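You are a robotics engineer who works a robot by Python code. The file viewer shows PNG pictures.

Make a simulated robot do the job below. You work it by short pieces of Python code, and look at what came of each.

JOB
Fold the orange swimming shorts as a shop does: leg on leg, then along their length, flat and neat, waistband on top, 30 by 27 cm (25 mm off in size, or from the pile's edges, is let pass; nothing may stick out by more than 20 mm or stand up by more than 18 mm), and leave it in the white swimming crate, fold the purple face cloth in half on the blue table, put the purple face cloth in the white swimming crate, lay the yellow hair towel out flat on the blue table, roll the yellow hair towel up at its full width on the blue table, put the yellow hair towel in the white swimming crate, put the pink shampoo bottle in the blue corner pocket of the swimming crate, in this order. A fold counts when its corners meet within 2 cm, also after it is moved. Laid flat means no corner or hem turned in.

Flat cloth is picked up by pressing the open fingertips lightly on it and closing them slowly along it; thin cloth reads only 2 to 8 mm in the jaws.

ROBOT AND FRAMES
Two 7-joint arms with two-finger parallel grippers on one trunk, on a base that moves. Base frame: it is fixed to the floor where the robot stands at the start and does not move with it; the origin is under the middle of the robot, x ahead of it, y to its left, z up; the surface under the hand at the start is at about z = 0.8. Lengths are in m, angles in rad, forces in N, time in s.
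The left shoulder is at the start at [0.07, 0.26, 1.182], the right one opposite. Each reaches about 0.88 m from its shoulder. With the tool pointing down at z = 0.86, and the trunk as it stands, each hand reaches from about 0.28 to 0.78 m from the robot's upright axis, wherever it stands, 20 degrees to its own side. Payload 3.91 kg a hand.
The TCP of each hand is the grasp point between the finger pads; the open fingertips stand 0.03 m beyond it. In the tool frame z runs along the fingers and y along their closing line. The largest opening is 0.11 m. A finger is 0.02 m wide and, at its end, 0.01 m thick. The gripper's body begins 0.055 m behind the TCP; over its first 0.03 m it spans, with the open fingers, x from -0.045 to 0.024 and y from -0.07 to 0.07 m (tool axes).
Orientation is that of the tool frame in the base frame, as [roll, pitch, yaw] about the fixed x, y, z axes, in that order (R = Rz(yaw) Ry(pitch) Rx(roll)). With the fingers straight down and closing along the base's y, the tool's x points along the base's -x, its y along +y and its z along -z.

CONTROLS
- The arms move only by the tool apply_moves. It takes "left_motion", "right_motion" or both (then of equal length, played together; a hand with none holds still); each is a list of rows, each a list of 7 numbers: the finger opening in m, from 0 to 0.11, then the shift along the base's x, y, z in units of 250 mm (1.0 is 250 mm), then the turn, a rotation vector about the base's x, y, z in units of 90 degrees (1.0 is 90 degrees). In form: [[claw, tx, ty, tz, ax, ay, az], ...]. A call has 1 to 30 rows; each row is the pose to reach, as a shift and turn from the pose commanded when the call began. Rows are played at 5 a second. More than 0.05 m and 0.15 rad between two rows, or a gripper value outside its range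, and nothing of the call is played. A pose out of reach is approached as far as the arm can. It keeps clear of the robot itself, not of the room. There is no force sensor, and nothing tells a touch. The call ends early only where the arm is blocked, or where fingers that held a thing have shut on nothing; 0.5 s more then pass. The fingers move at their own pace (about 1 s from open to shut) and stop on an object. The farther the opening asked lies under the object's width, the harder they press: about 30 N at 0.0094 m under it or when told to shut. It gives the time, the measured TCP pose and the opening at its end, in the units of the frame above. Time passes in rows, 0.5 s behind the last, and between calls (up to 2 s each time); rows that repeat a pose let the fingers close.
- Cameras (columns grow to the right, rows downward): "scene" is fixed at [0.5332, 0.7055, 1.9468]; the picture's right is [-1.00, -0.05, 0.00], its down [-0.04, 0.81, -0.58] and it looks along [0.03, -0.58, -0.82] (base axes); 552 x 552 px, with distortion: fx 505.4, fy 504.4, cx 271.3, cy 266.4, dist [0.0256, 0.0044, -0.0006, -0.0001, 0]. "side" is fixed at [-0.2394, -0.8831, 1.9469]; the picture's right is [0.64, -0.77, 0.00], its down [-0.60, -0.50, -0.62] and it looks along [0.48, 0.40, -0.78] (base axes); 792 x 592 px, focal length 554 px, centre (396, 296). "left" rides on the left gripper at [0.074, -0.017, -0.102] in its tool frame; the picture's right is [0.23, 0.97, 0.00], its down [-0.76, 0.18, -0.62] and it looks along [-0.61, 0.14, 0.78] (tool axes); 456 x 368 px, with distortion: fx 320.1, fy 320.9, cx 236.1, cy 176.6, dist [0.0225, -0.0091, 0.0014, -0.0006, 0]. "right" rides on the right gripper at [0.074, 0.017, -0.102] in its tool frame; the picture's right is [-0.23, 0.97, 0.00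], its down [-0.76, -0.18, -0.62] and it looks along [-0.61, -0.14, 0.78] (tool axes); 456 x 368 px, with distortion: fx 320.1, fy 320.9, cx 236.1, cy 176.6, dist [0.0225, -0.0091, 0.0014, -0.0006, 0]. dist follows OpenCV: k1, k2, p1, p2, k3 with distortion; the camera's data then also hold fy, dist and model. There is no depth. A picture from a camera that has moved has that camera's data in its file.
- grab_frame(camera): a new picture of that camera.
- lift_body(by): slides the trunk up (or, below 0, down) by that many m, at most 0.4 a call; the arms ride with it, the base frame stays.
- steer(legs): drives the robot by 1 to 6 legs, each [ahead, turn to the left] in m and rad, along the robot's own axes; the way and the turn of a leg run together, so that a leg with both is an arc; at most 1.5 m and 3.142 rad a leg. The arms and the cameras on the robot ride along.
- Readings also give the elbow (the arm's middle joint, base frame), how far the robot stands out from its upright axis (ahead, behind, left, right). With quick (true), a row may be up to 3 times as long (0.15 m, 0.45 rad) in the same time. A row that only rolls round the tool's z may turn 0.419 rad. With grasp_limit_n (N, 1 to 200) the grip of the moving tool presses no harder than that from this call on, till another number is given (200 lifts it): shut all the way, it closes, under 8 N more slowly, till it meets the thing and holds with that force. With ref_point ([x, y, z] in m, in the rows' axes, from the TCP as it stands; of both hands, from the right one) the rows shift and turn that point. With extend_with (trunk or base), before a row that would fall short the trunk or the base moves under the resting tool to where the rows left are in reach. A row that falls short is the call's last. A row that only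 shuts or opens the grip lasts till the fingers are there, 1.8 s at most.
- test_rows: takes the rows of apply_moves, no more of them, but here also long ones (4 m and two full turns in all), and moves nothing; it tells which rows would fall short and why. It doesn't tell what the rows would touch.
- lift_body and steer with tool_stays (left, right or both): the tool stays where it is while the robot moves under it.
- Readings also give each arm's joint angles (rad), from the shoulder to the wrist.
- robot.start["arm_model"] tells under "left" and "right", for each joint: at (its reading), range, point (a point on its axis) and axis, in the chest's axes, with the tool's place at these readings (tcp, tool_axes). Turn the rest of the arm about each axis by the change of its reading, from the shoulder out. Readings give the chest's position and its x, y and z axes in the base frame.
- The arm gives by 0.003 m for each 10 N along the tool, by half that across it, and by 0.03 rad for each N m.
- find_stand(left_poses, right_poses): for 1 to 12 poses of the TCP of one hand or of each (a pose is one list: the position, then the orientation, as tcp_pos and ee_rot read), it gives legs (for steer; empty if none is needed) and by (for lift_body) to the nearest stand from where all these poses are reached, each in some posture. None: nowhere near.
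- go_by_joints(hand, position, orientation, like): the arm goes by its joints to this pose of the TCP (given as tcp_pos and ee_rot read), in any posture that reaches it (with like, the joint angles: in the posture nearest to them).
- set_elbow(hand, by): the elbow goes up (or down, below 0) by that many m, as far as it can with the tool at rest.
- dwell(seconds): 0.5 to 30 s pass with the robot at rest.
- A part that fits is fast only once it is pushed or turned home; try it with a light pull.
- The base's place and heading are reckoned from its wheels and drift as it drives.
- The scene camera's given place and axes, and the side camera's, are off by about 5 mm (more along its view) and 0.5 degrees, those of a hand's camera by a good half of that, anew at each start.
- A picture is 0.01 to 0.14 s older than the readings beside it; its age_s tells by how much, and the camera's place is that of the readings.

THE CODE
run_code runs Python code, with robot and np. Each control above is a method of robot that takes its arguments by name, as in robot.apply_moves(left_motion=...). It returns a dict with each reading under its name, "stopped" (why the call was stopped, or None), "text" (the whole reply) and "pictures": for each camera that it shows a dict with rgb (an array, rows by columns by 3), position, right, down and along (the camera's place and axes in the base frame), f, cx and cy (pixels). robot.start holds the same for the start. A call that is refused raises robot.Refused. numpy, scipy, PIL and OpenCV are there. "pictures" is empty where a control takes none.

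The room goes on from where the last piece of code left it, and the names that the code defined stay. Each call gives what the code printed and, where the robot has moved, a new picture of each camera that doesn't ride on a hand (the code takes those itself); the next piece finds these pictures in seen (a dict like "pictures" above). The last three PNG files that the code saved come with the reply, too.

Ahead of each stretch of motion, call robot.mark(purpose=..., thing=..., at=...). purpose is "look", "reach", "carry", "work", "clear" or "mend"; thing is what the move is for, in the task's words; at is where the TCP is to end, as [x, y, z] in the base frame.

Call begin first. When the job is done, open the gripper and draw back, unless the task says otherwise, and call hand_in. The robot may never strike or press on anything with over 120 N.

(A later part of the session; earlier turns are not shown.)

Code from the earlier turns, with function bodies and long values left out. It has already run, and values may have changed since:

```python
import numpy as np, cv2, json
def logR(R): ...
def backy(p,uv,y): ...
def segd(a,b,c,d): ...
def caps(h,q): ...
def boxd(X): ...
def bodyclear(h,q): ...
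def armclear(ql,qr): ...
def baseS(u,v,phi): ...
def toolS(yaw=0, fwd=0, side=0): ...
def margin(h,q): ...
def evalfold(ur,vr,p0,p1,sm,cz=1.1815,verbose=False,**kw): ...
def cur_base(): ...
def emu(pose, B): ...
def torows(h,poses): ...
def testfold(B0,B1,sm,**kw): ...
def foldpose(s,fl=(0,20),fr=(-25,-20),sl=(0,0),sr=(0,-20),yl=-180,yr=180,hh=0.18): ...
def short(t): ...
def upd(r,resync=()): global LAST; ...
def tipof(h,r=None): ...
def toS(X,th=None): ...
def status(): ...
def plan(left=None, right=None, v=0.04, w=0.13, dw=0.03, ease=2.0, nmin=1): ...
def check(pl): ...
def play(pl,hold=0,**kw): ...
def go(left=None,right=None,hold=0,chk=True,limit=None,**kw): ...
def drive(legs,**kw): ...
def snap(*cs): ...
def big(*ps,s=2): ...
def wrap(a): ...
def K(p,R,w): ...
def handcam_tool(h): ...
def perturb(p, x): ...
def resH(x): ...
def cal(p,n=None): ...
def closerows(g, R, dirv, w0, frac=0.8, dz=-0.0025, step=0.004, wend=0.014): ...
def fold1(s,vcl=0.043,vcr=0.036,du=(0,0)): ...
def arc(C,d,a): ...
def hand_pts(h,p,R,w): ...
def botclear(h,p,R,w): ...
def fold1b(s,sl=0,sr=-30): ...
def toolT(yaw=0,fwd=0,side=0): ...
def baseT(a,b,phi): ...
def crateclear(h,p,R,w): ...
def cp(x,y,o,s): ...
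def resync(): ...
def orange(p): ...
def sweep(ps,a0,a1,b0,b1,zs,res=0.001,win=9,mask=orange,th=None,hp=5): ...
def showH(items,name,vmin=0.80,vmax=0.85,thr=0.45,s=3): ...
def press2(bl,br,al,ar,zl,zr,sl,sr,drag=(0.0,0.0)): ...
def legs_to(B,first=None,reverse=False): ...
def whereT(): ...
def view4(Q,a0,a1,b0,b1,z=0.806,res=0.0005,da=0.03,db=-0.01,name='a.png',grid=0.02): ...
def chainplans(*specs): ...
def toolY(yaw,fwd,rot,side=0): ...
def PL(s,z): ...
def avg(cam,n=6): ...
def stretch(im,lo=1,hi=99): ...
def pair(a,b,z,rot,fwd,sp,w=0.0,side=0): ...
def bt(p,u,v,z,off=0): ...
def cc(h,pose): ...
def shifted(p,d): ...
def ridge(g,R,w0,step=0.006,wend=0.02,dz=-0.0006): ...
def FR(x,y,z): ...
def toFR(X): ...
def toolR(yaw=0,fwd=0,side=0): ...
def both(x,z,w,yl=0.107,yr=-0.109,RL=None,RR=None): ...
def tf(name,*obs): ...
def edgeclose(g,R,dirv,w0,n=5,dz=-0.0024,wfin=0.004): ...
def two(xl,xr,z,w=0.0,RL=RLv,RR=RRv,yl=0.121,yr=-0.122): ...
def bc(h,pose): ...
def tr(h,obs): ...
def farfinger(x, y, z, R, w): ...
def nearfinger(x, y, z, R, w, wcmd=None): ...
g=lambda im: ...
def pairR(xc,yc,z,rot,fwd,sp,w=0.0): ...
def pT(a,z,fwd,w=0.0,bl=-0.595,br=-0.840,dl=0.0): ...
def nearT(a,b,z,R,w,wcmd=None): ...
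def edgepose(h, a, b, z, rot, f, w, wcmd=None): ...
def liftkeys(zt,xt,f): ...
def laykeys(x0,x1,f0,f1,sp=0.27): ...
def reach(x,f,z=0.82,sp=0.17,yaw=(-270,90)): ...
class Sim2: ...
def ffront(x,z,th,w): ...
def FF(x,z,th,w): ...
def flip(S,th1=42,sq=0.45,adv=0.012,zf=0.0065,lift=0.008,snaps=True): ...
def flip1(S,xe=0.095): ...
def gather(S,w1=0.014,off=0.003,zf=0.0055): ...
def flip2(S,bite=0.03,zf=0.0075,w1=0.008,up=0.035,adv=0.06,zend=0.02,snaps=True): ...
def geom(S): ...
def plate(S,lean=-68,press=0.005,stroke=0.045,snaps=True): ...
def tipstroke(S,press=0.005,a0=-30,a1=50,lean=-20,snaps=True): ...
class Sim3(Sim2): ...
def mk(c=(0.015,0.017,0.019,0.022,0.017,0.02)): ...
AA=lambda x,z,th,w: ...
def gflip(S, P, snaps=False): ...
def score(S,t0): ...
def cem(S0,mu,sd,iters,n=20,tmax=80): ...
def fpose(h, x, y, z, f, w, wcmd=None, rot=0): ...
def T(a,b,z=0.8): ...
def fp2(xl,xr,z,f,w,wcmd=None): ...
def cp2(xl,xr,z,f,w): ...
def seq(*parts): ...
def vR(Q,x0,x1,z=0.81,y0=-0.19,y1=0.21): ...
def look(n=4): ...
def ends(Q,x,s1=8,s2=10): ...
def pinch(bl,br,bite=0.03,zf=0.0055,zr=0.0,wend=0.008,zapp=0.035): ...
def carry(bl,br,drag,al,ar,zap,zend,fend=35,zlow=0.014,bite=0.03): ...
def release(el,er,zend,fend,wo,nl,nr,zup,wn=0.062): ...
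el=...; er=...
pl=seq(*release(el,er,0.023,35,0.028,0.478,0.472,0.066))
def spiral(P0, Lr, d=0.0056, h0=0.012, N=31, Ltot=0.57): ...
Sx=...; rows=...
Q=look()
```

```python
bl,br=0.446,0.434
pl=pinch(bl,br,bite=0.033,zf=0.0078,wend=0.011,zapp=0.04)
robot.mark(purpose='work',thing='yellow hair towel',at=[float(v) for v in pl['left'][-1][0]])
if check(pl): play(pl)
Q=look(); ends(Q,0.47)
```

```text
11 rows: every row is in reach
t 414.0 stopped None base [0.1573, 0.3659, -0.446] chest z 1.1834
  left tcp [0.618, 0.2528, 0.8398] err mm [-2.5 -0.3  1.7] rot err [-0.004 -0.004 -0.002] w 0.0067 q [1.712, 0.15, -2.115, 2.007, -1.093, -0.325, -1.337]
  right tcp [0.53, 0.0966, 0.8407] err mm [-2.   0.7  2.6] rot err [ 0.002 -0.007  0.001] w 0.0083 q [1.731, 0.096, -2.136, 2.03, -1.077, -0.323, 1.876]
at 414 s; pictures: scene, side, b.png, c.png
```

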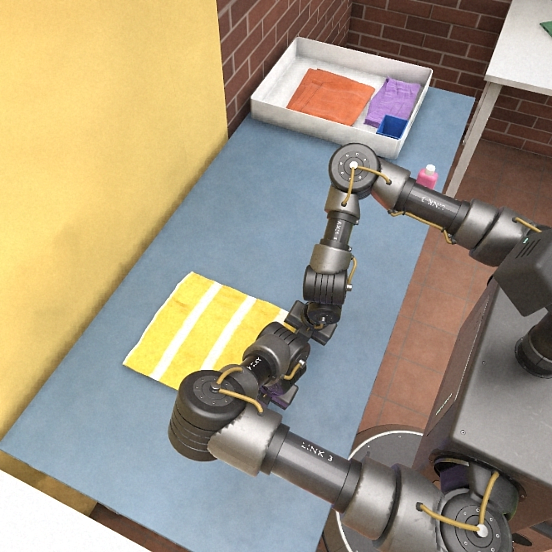

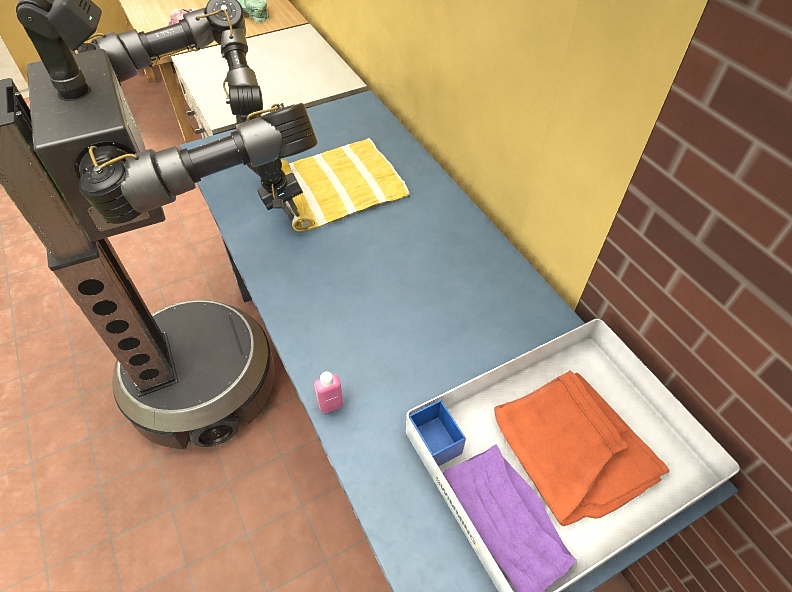

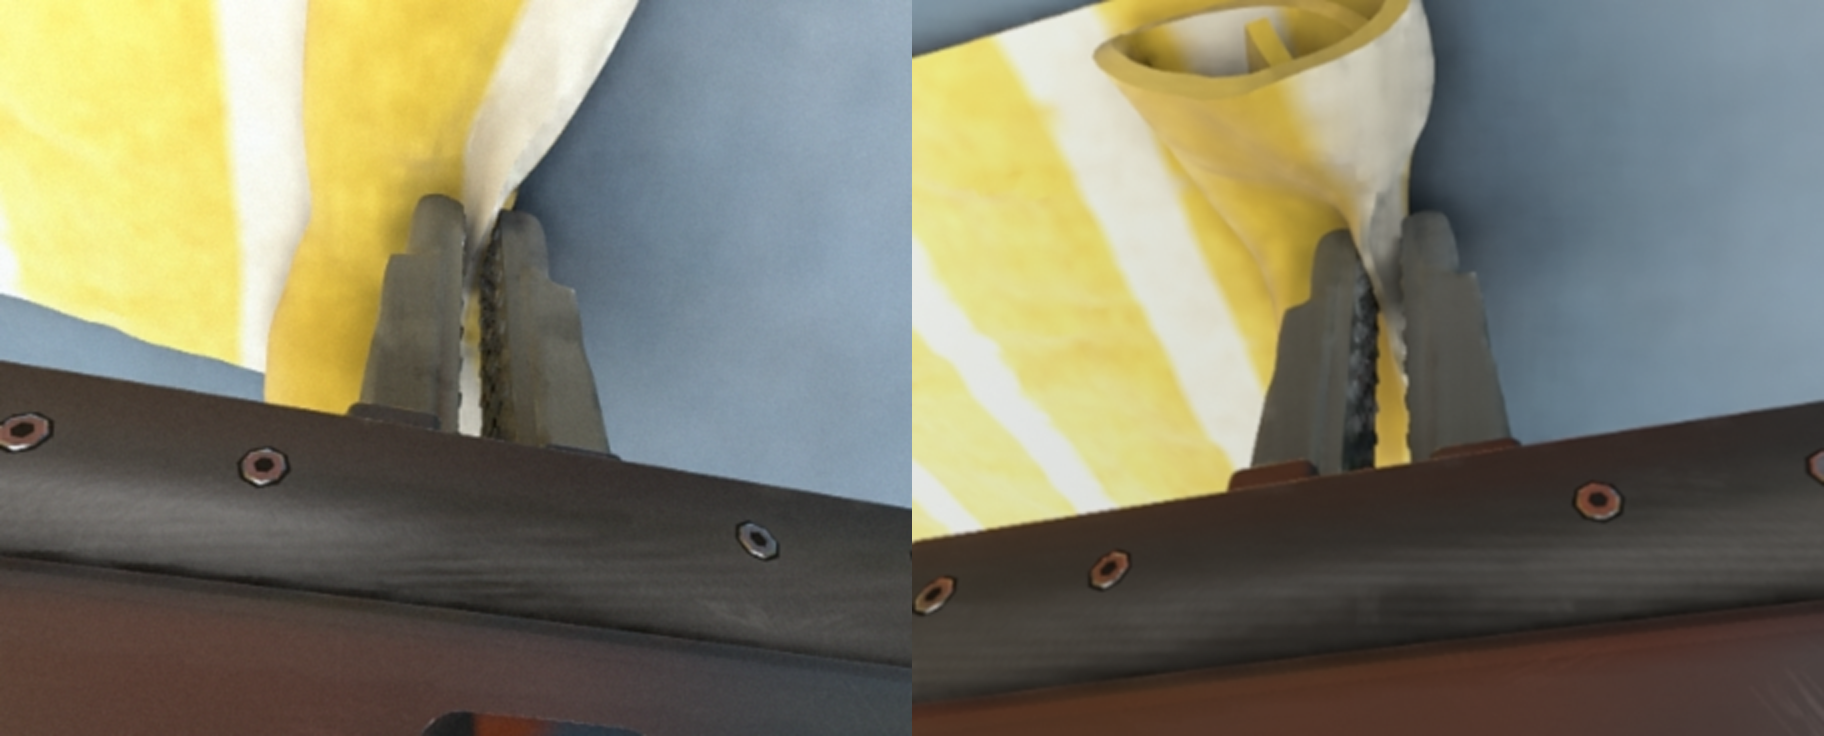

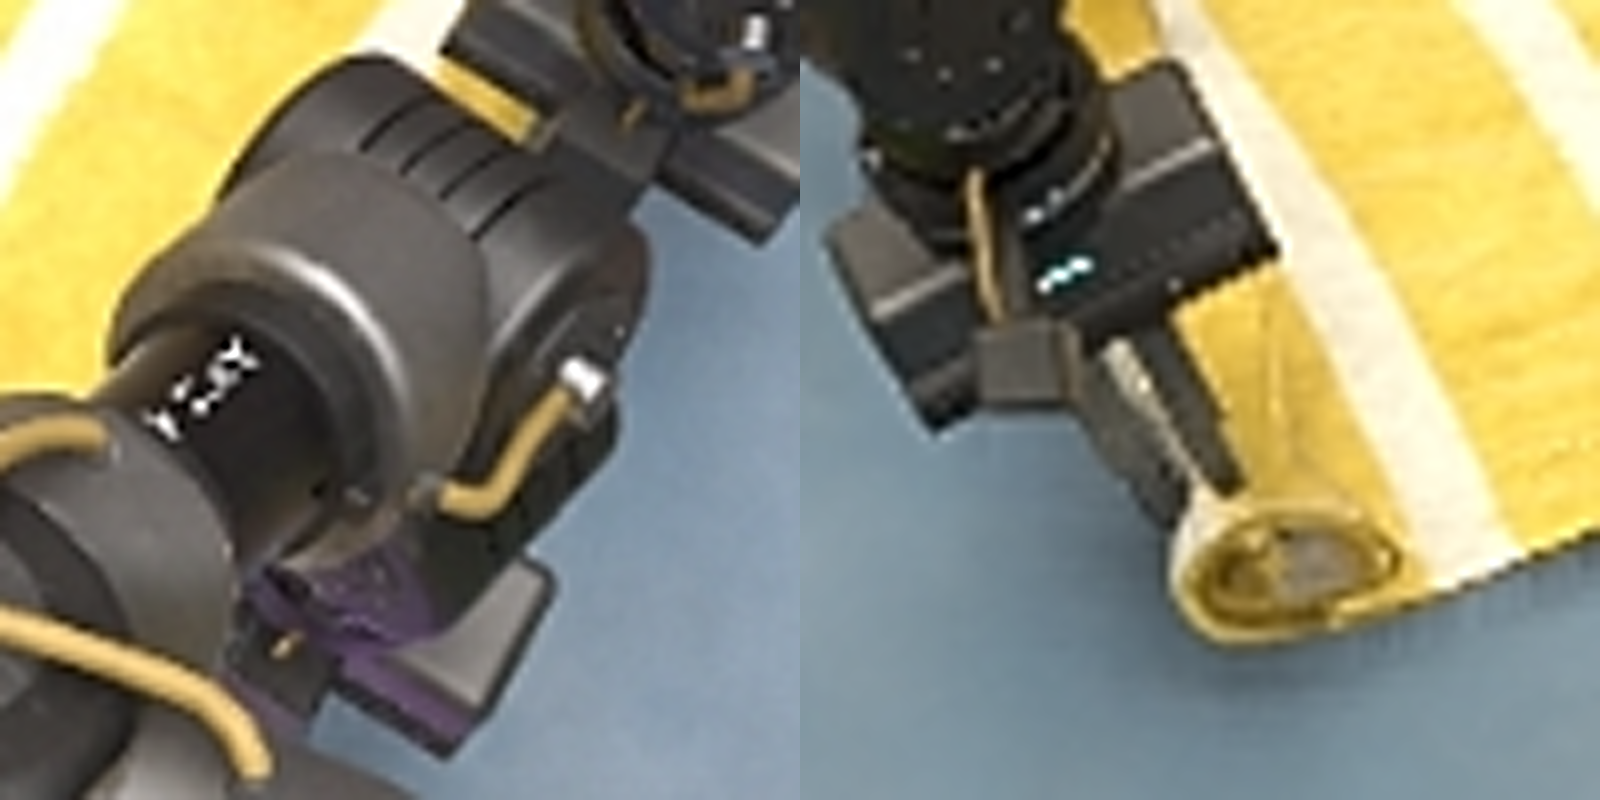

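```python
zend,fend=0.026,35
parts,(el,er)=carry(bl,br,drag=0.05,al=0.101,ar=0.110,zap=0.051,zend=zend,fend=fend,zlow=0.017,bite=0.033)
print(el,er)
pl=seq(*parts)
robot.mark(purpose='work',thing='yellow hair towel',at=[float(v) for v in pl['left'][-1][0]])
if check(pl): play(pl)
Q=look(); ends(Q,0.48)
```

```text
0.497 0.494
12 rows: every row is in reach
t 417.0 stopped None base [0.1574, 0.3659, -0.446] chest z 1.1836
  left tcp [0.6621, 0.2315, 0.8518] err mm [-1.4 -1.   0.7] rot err [ 0.003 -0.005 -0.004] w 0.0045 q [1.651, -0.138, -2.443, 0.96, -1.206, 1.087, -2.161]
  right tcp [0.5822, 0.071, 0.8517] err mm [-0.9 -0.4  0.6] rot err [-0.003 -0.001  0.003] w 0.007 q [1.656, -0.155, -2.445, 0.97, -1.166, 1.098, 1.035]
at 417 s; pictures: scene, side, b.png, c.png
```

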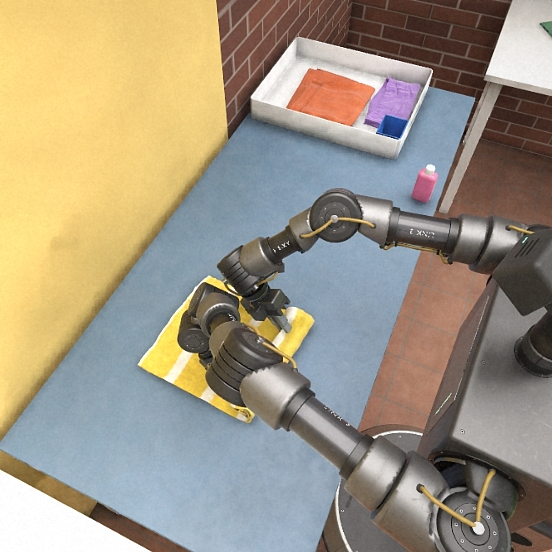

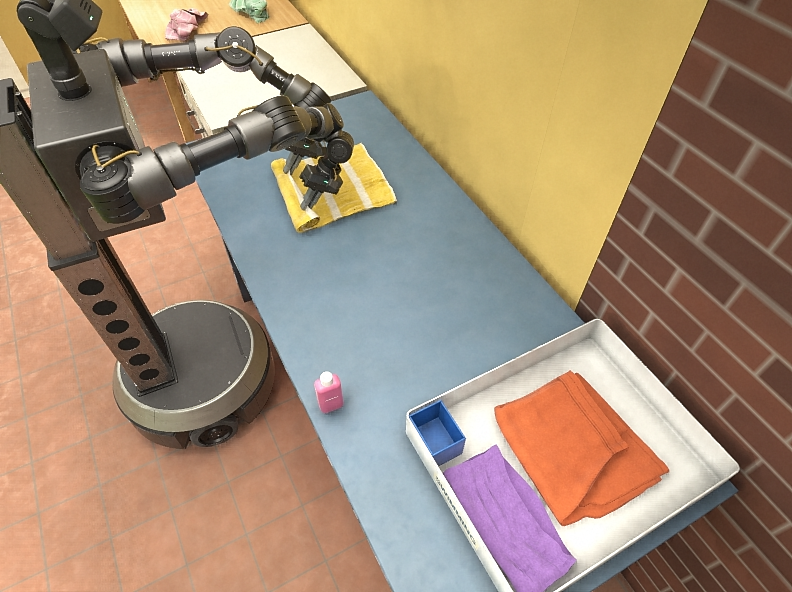

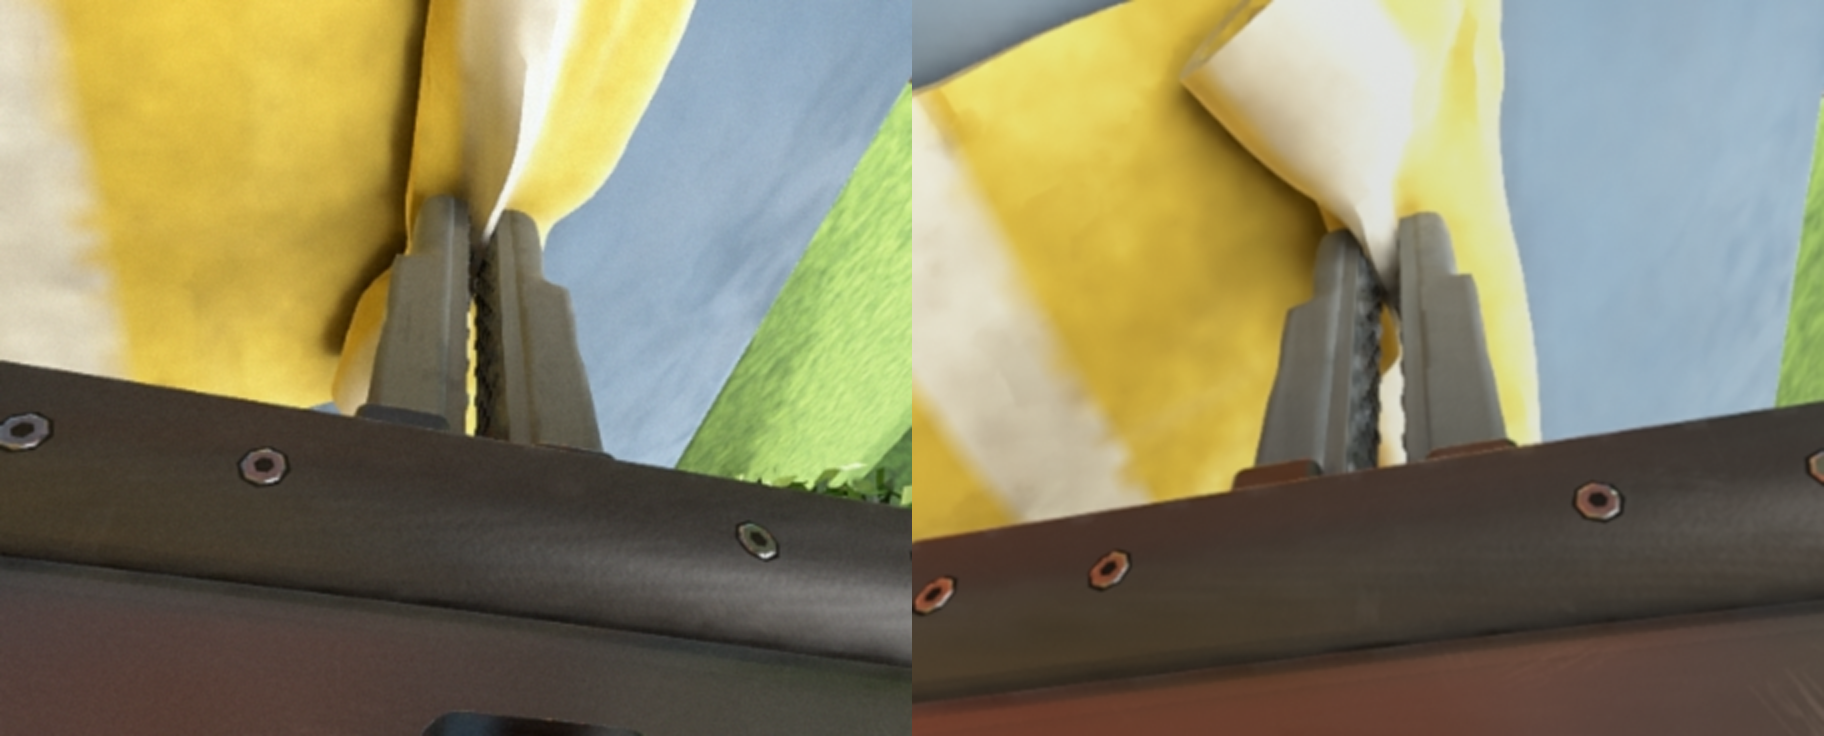

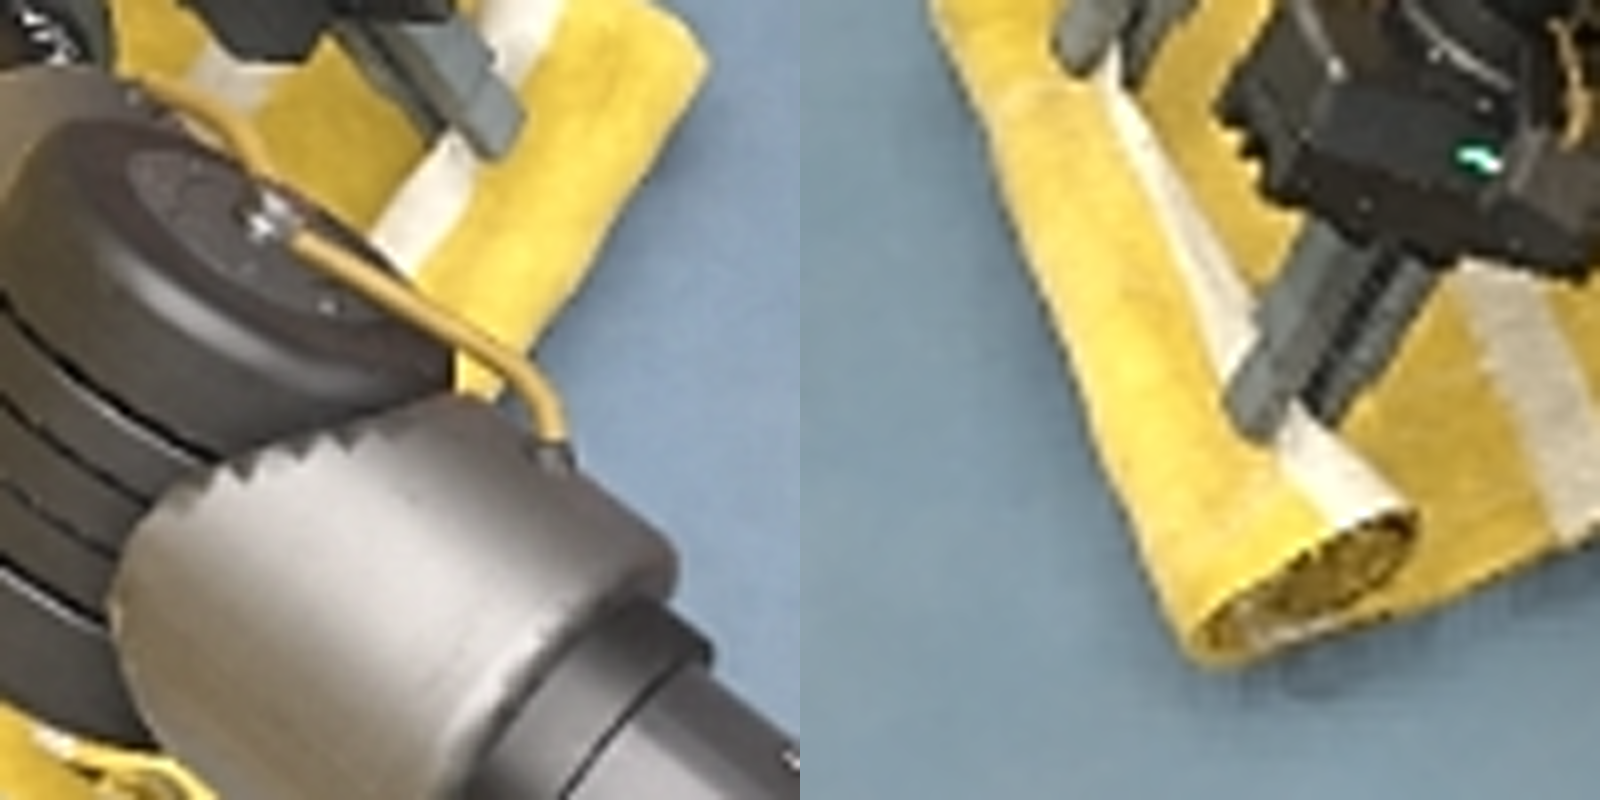

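```python
pl=seq(*release(el,er,zend,fend,wo=0.030,nl=0.484,nr=0.480,zup=0.070,wn=0.064))
robot.mark(purpose='work',thing='yellow hair towel',at=[float(v) for v in pl['left'][-1][0]])
if check(pl): play(pl)
Q=look(); vR(Q,0.38,0.82,z=0.817); ends(Q,0.48)
```

```text
11 rows: every row is in reach
t 419.8 stopped None base [0.1574, 0.3659, -0.446] chest z 1.1838
  left tcp [0.601, 0.2612, 0.8936] err mm [-1.5 -0.5  0.4] rot err [-0.002  0.001  0.001] w 0.0624 q [1.815, 0.175, -2.021, 2.124, -1.166, -0.199, -1.241]
  right tcp [0.5204, 0.1008, 0.8934] err mm [-0.8 -0.3  0.2] rot err [ 0.004 -0.004 -0.002] w 0.0622 q [1.833, 0.127, -2.04, 2.115, -1.138, -0.192, 1.939]
at 420 s; pictures: scene, side, b.png, a.png, c.png
```

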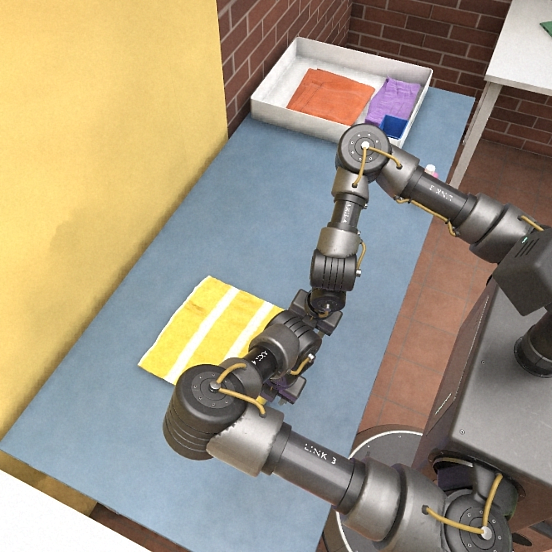

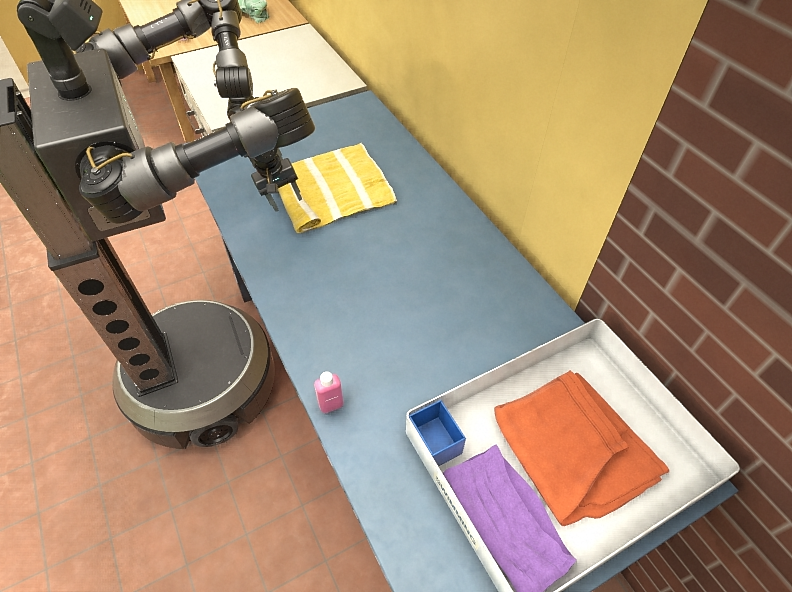

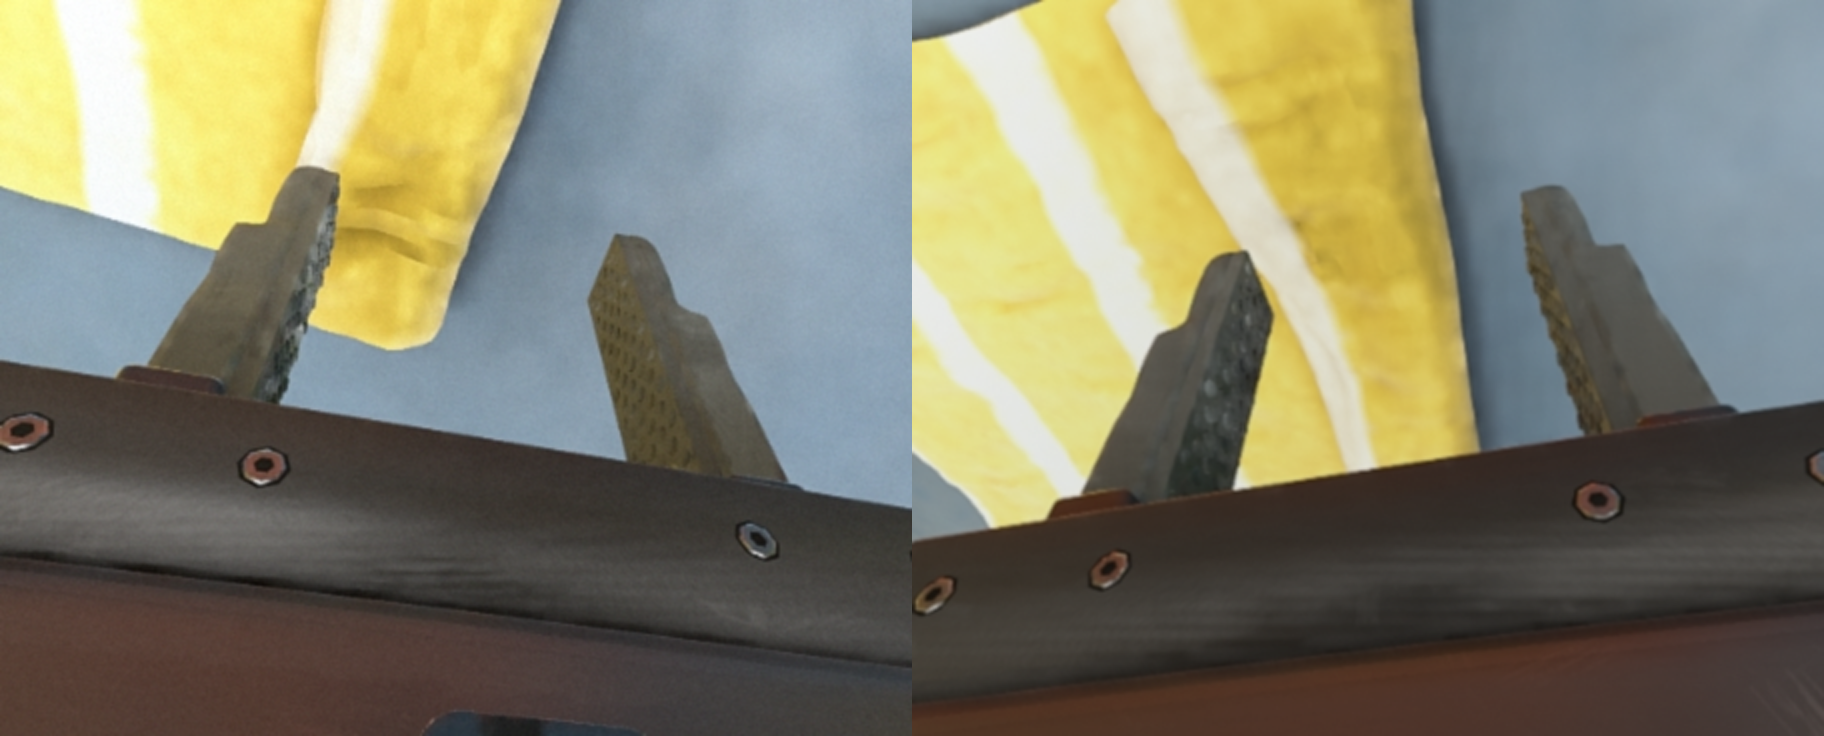

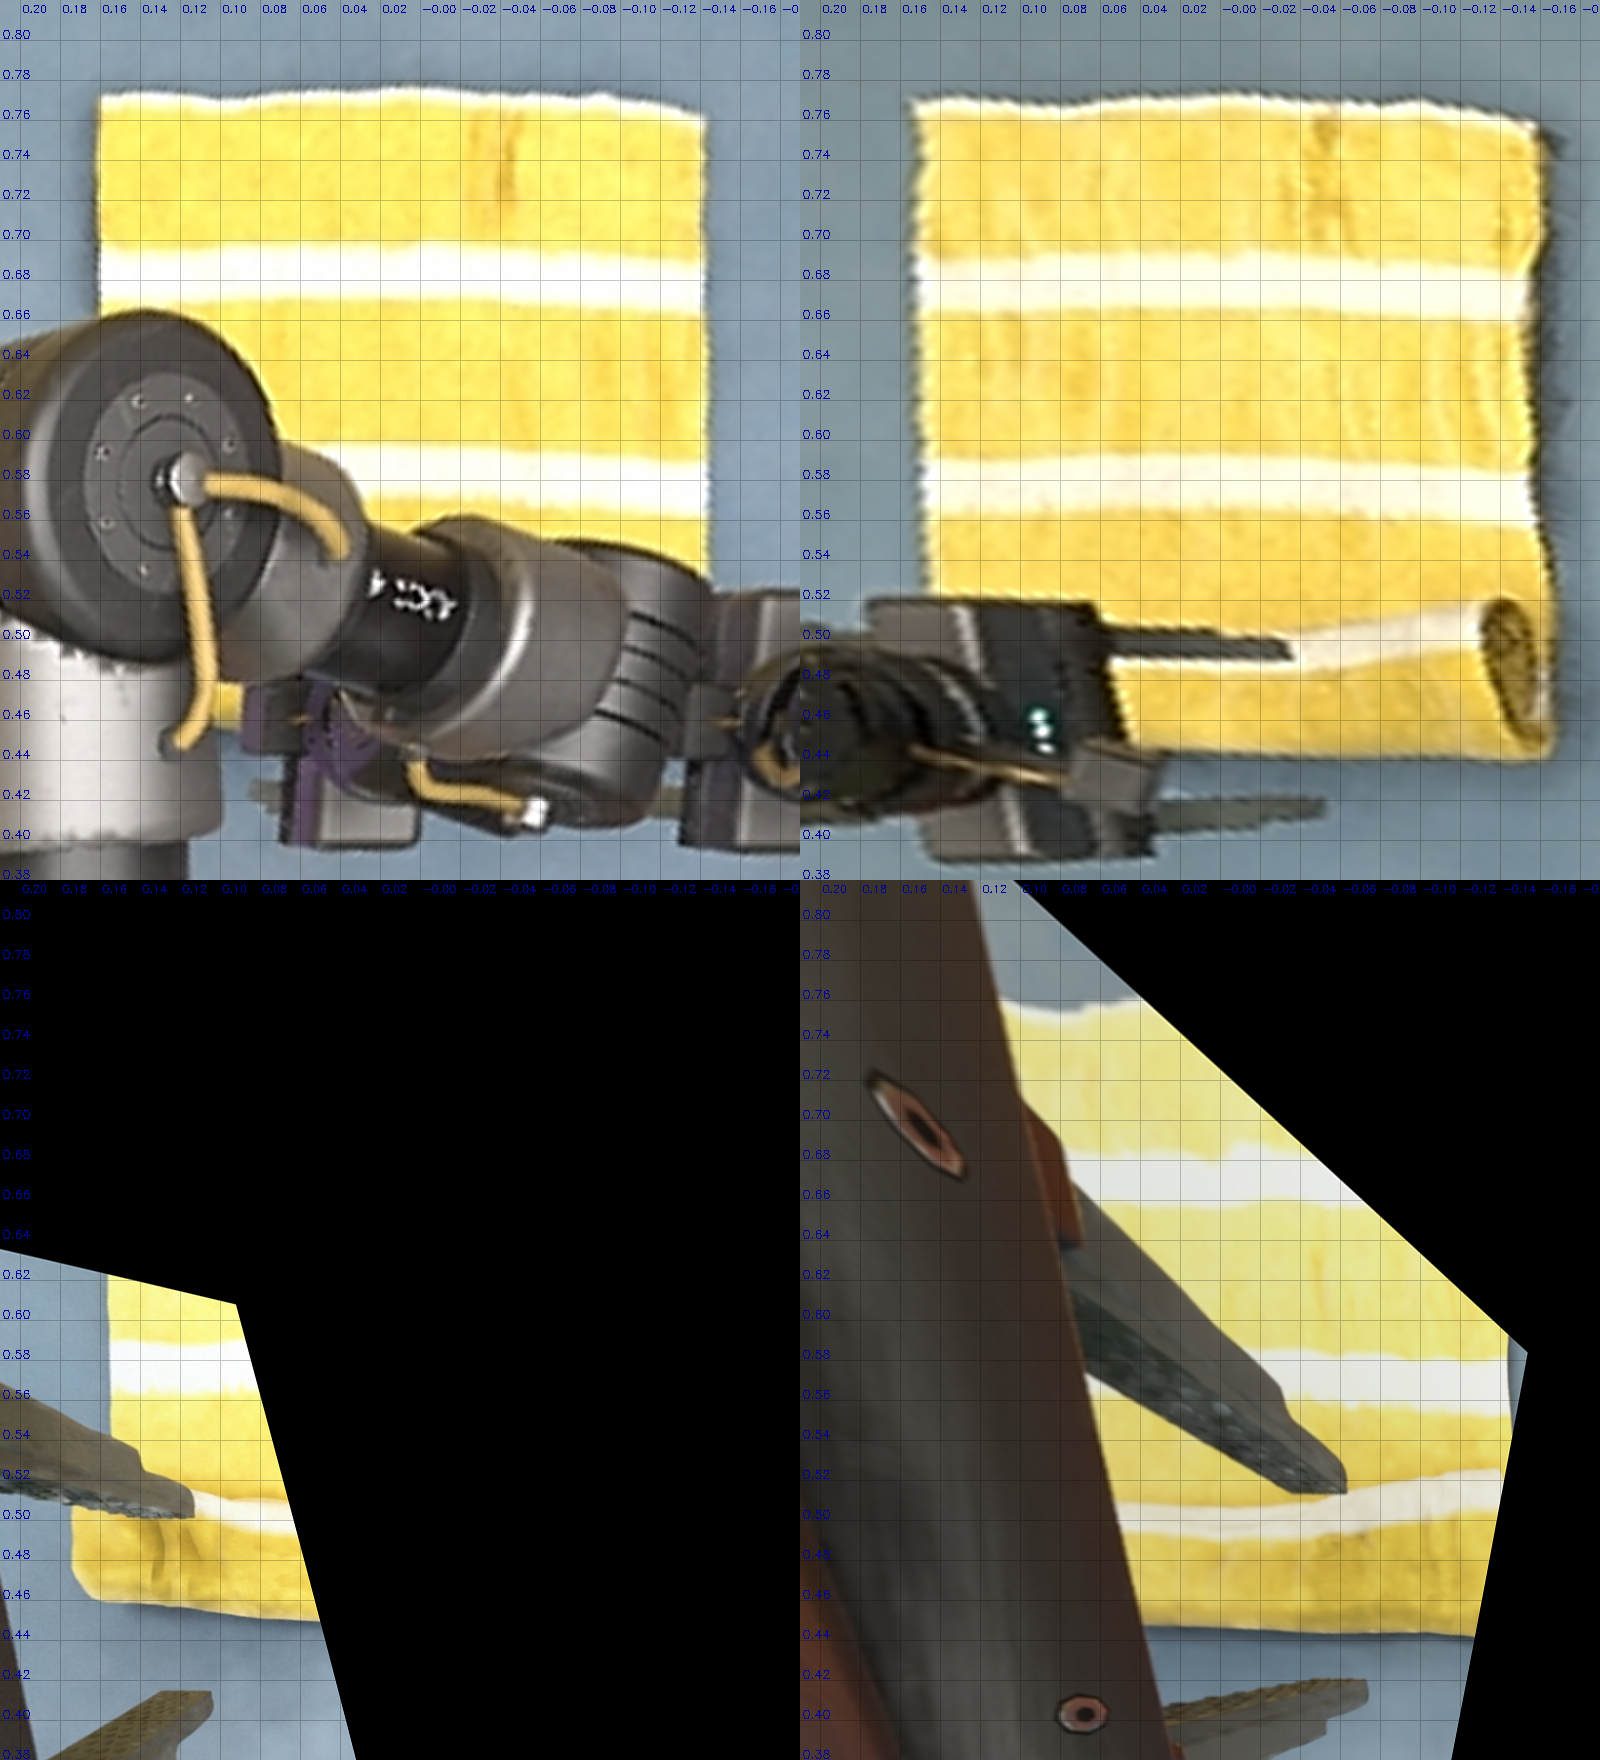

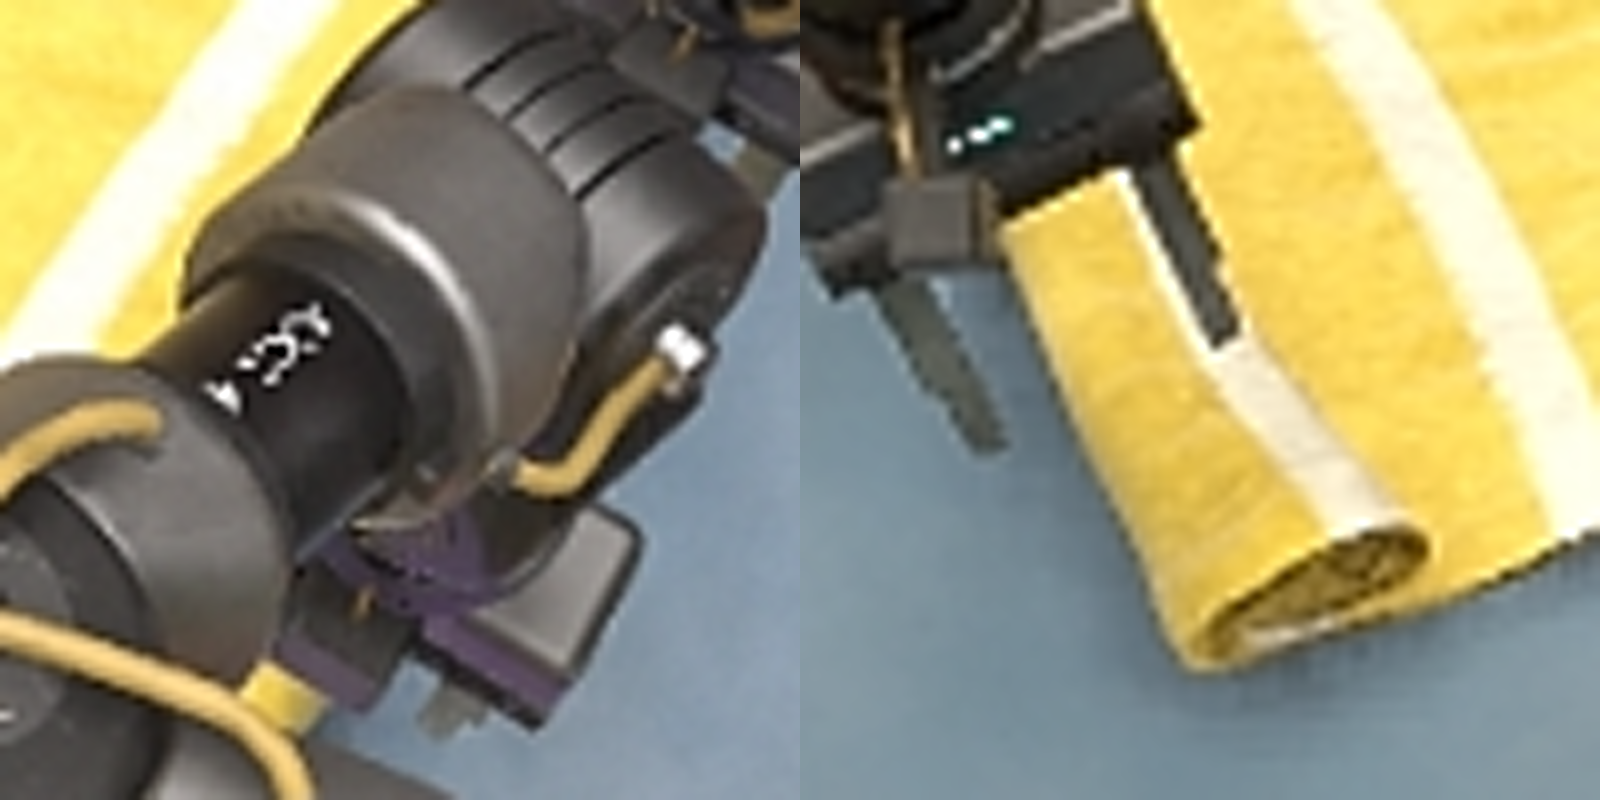

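```python
bl,br=0.454,0.442
pl=pinch(bl,br,bite=0.035,zf=0.0095,wend=0.012,zapp=0.042)
robot.mark(purpose='work',thing='yellow hair towel',at=[float(v) for v in pl['left'][-1][0]])
if check(pl): play(pl)
Q=look(); ends(Q,0.47)
```

```text
11 rows: every row is in reach
t 422.8 stopped None base [0.1574, 0.3659, -0.446] chest z 1.1835
  left tcp [0.6227, 0.2505, 0.8426] err mm [-3.  -0.1  5. ] rot err [-0.005 -0.005 -0.002] w 0.0122 q [1.693, 0.124, -2.117, 2.061, -1.166, -0.501, -1.237]
  right tcp [0.5345, 0.0941, 0.8384] err mm [-2.7  0.7  0.8] rot err [-0.002 -0.003 -0.001] w 0.0079 q [1.71, 0.052, -2.155, 2.07, -1.147, -0.494, 1.984]
at 423 s; pictures: scene, side, b.png, c.png
```

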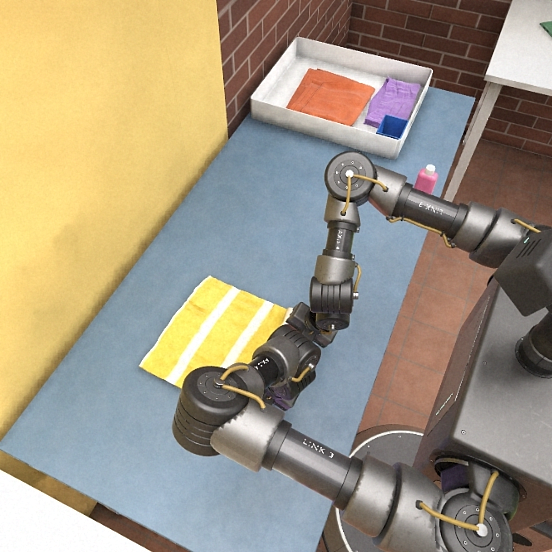

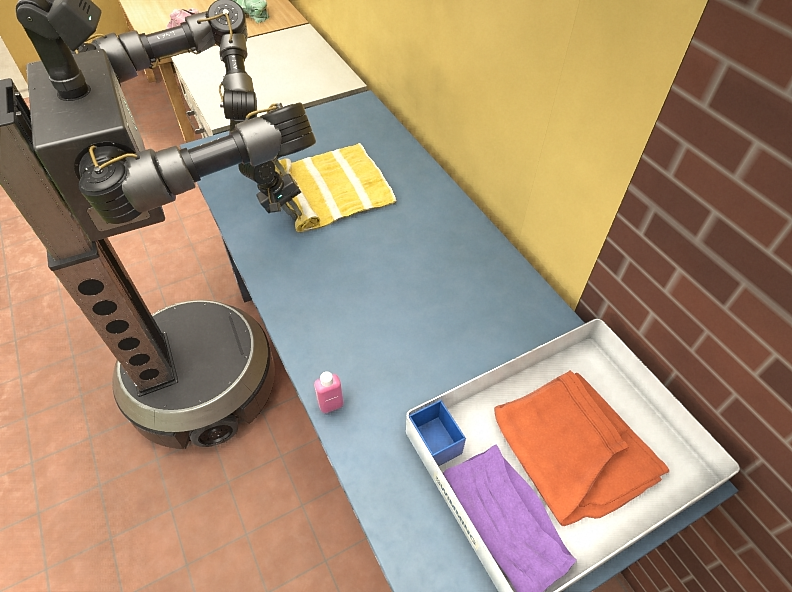

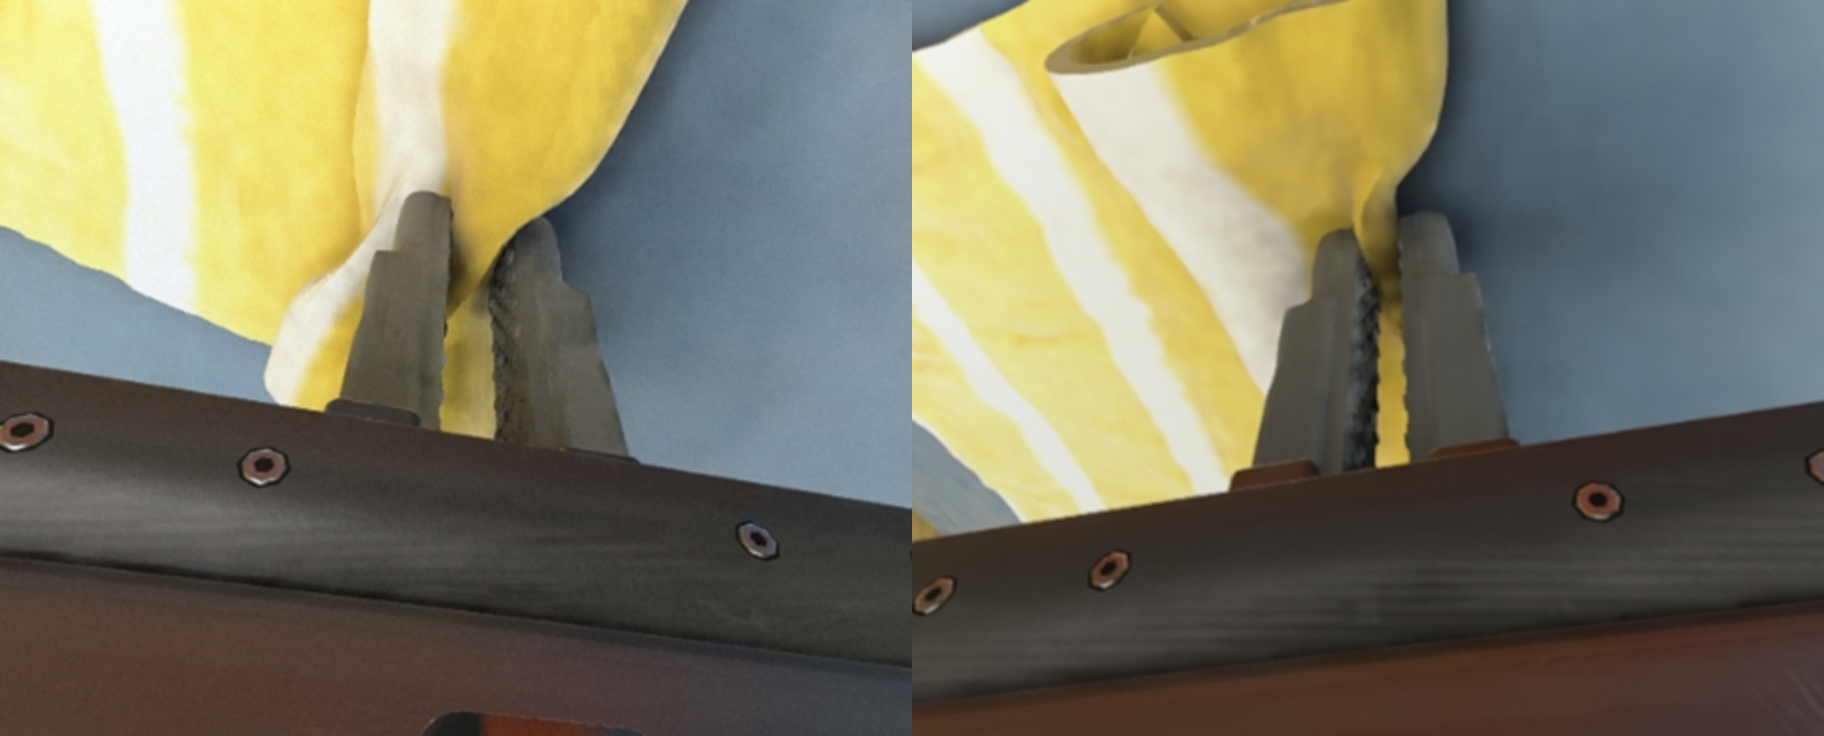

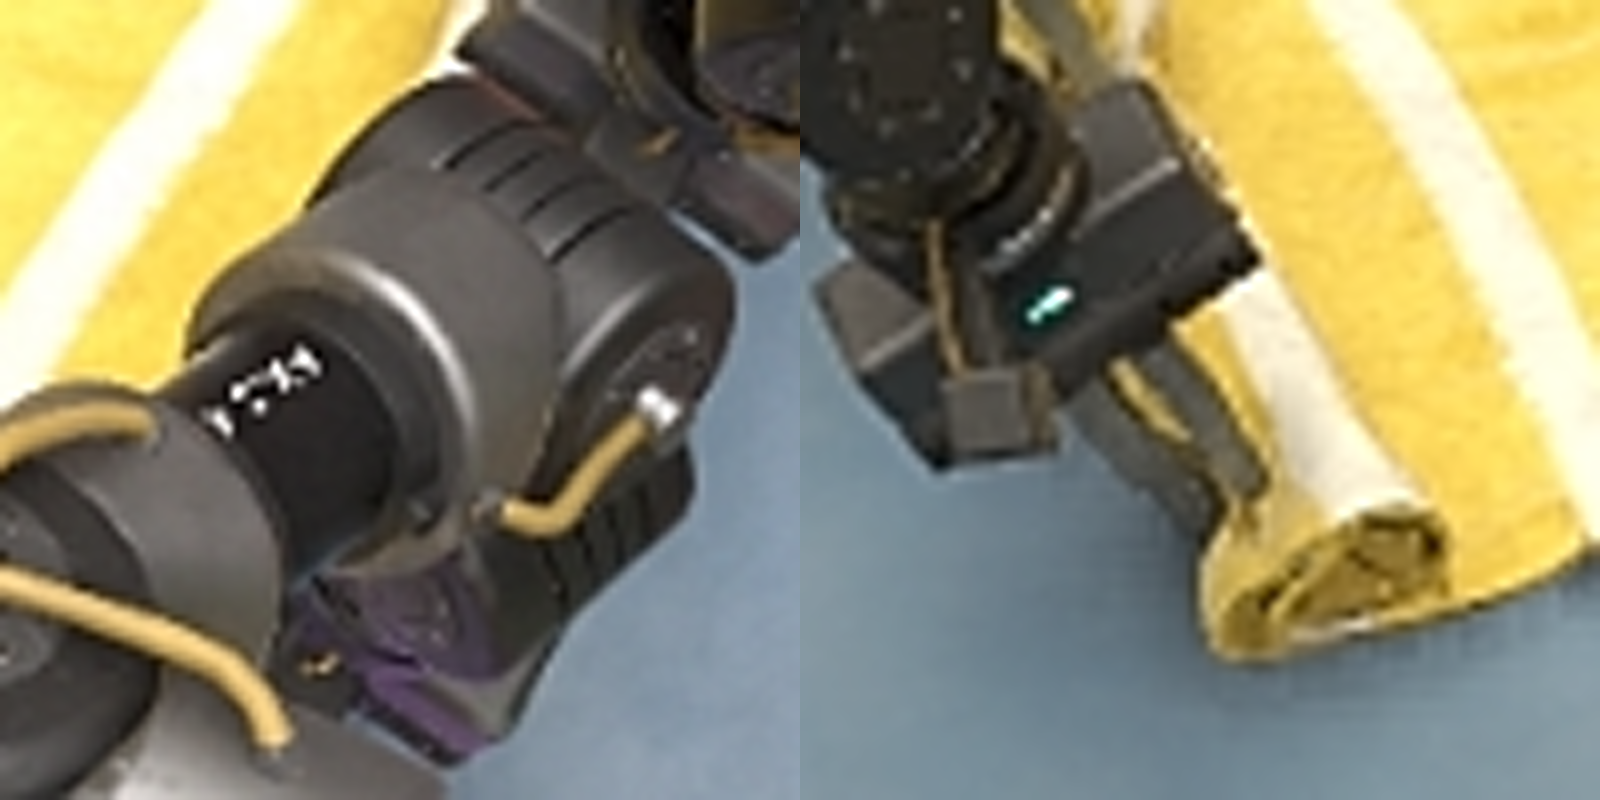

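```python
zend,fend=0.028,35
parts,(el,er)=carry(bl,br,drag=0.055,al=0.103,ar=0.114,zap=0.053,zend=zend,fend=fend,zlow=0.019,bite=0.034)
print(el,er)
pl=seq(*parts)
robot.mark(purpose='work',thing='yellow hair towel',at=[float(v) for v in pl['left'][-1][0]])
if check(pl): play(pl)
Q=look(); ends(Q,0.48)
```

```text
0.502 0.501
12 rows: every row is in reach
t 425.9 stopped None base [0.1574, 0.3659, -0.446] chest z 1.1834
  left tcp [0.6673, 0.2298, 0.8535] err mm [-0.8 -0.5  0.4] rot err [ 0.    -0.004 -0.002] w 0.0103 q [1.642, -0.157, -2.463, 0.906, -1.243, 1.117, -2.215]
  right tcp [0.5894, 0.0682, 0.8529] err mm [-0.1 -0.2 -0.2] rot err [ 0.005 -0.001  0.001] w 0.004 q [1.646, -0.183, -2.485, 0.902, -1.187, 1.152, 0.983]
at 426 s; pictures: scene, side, b.png, c.png
```

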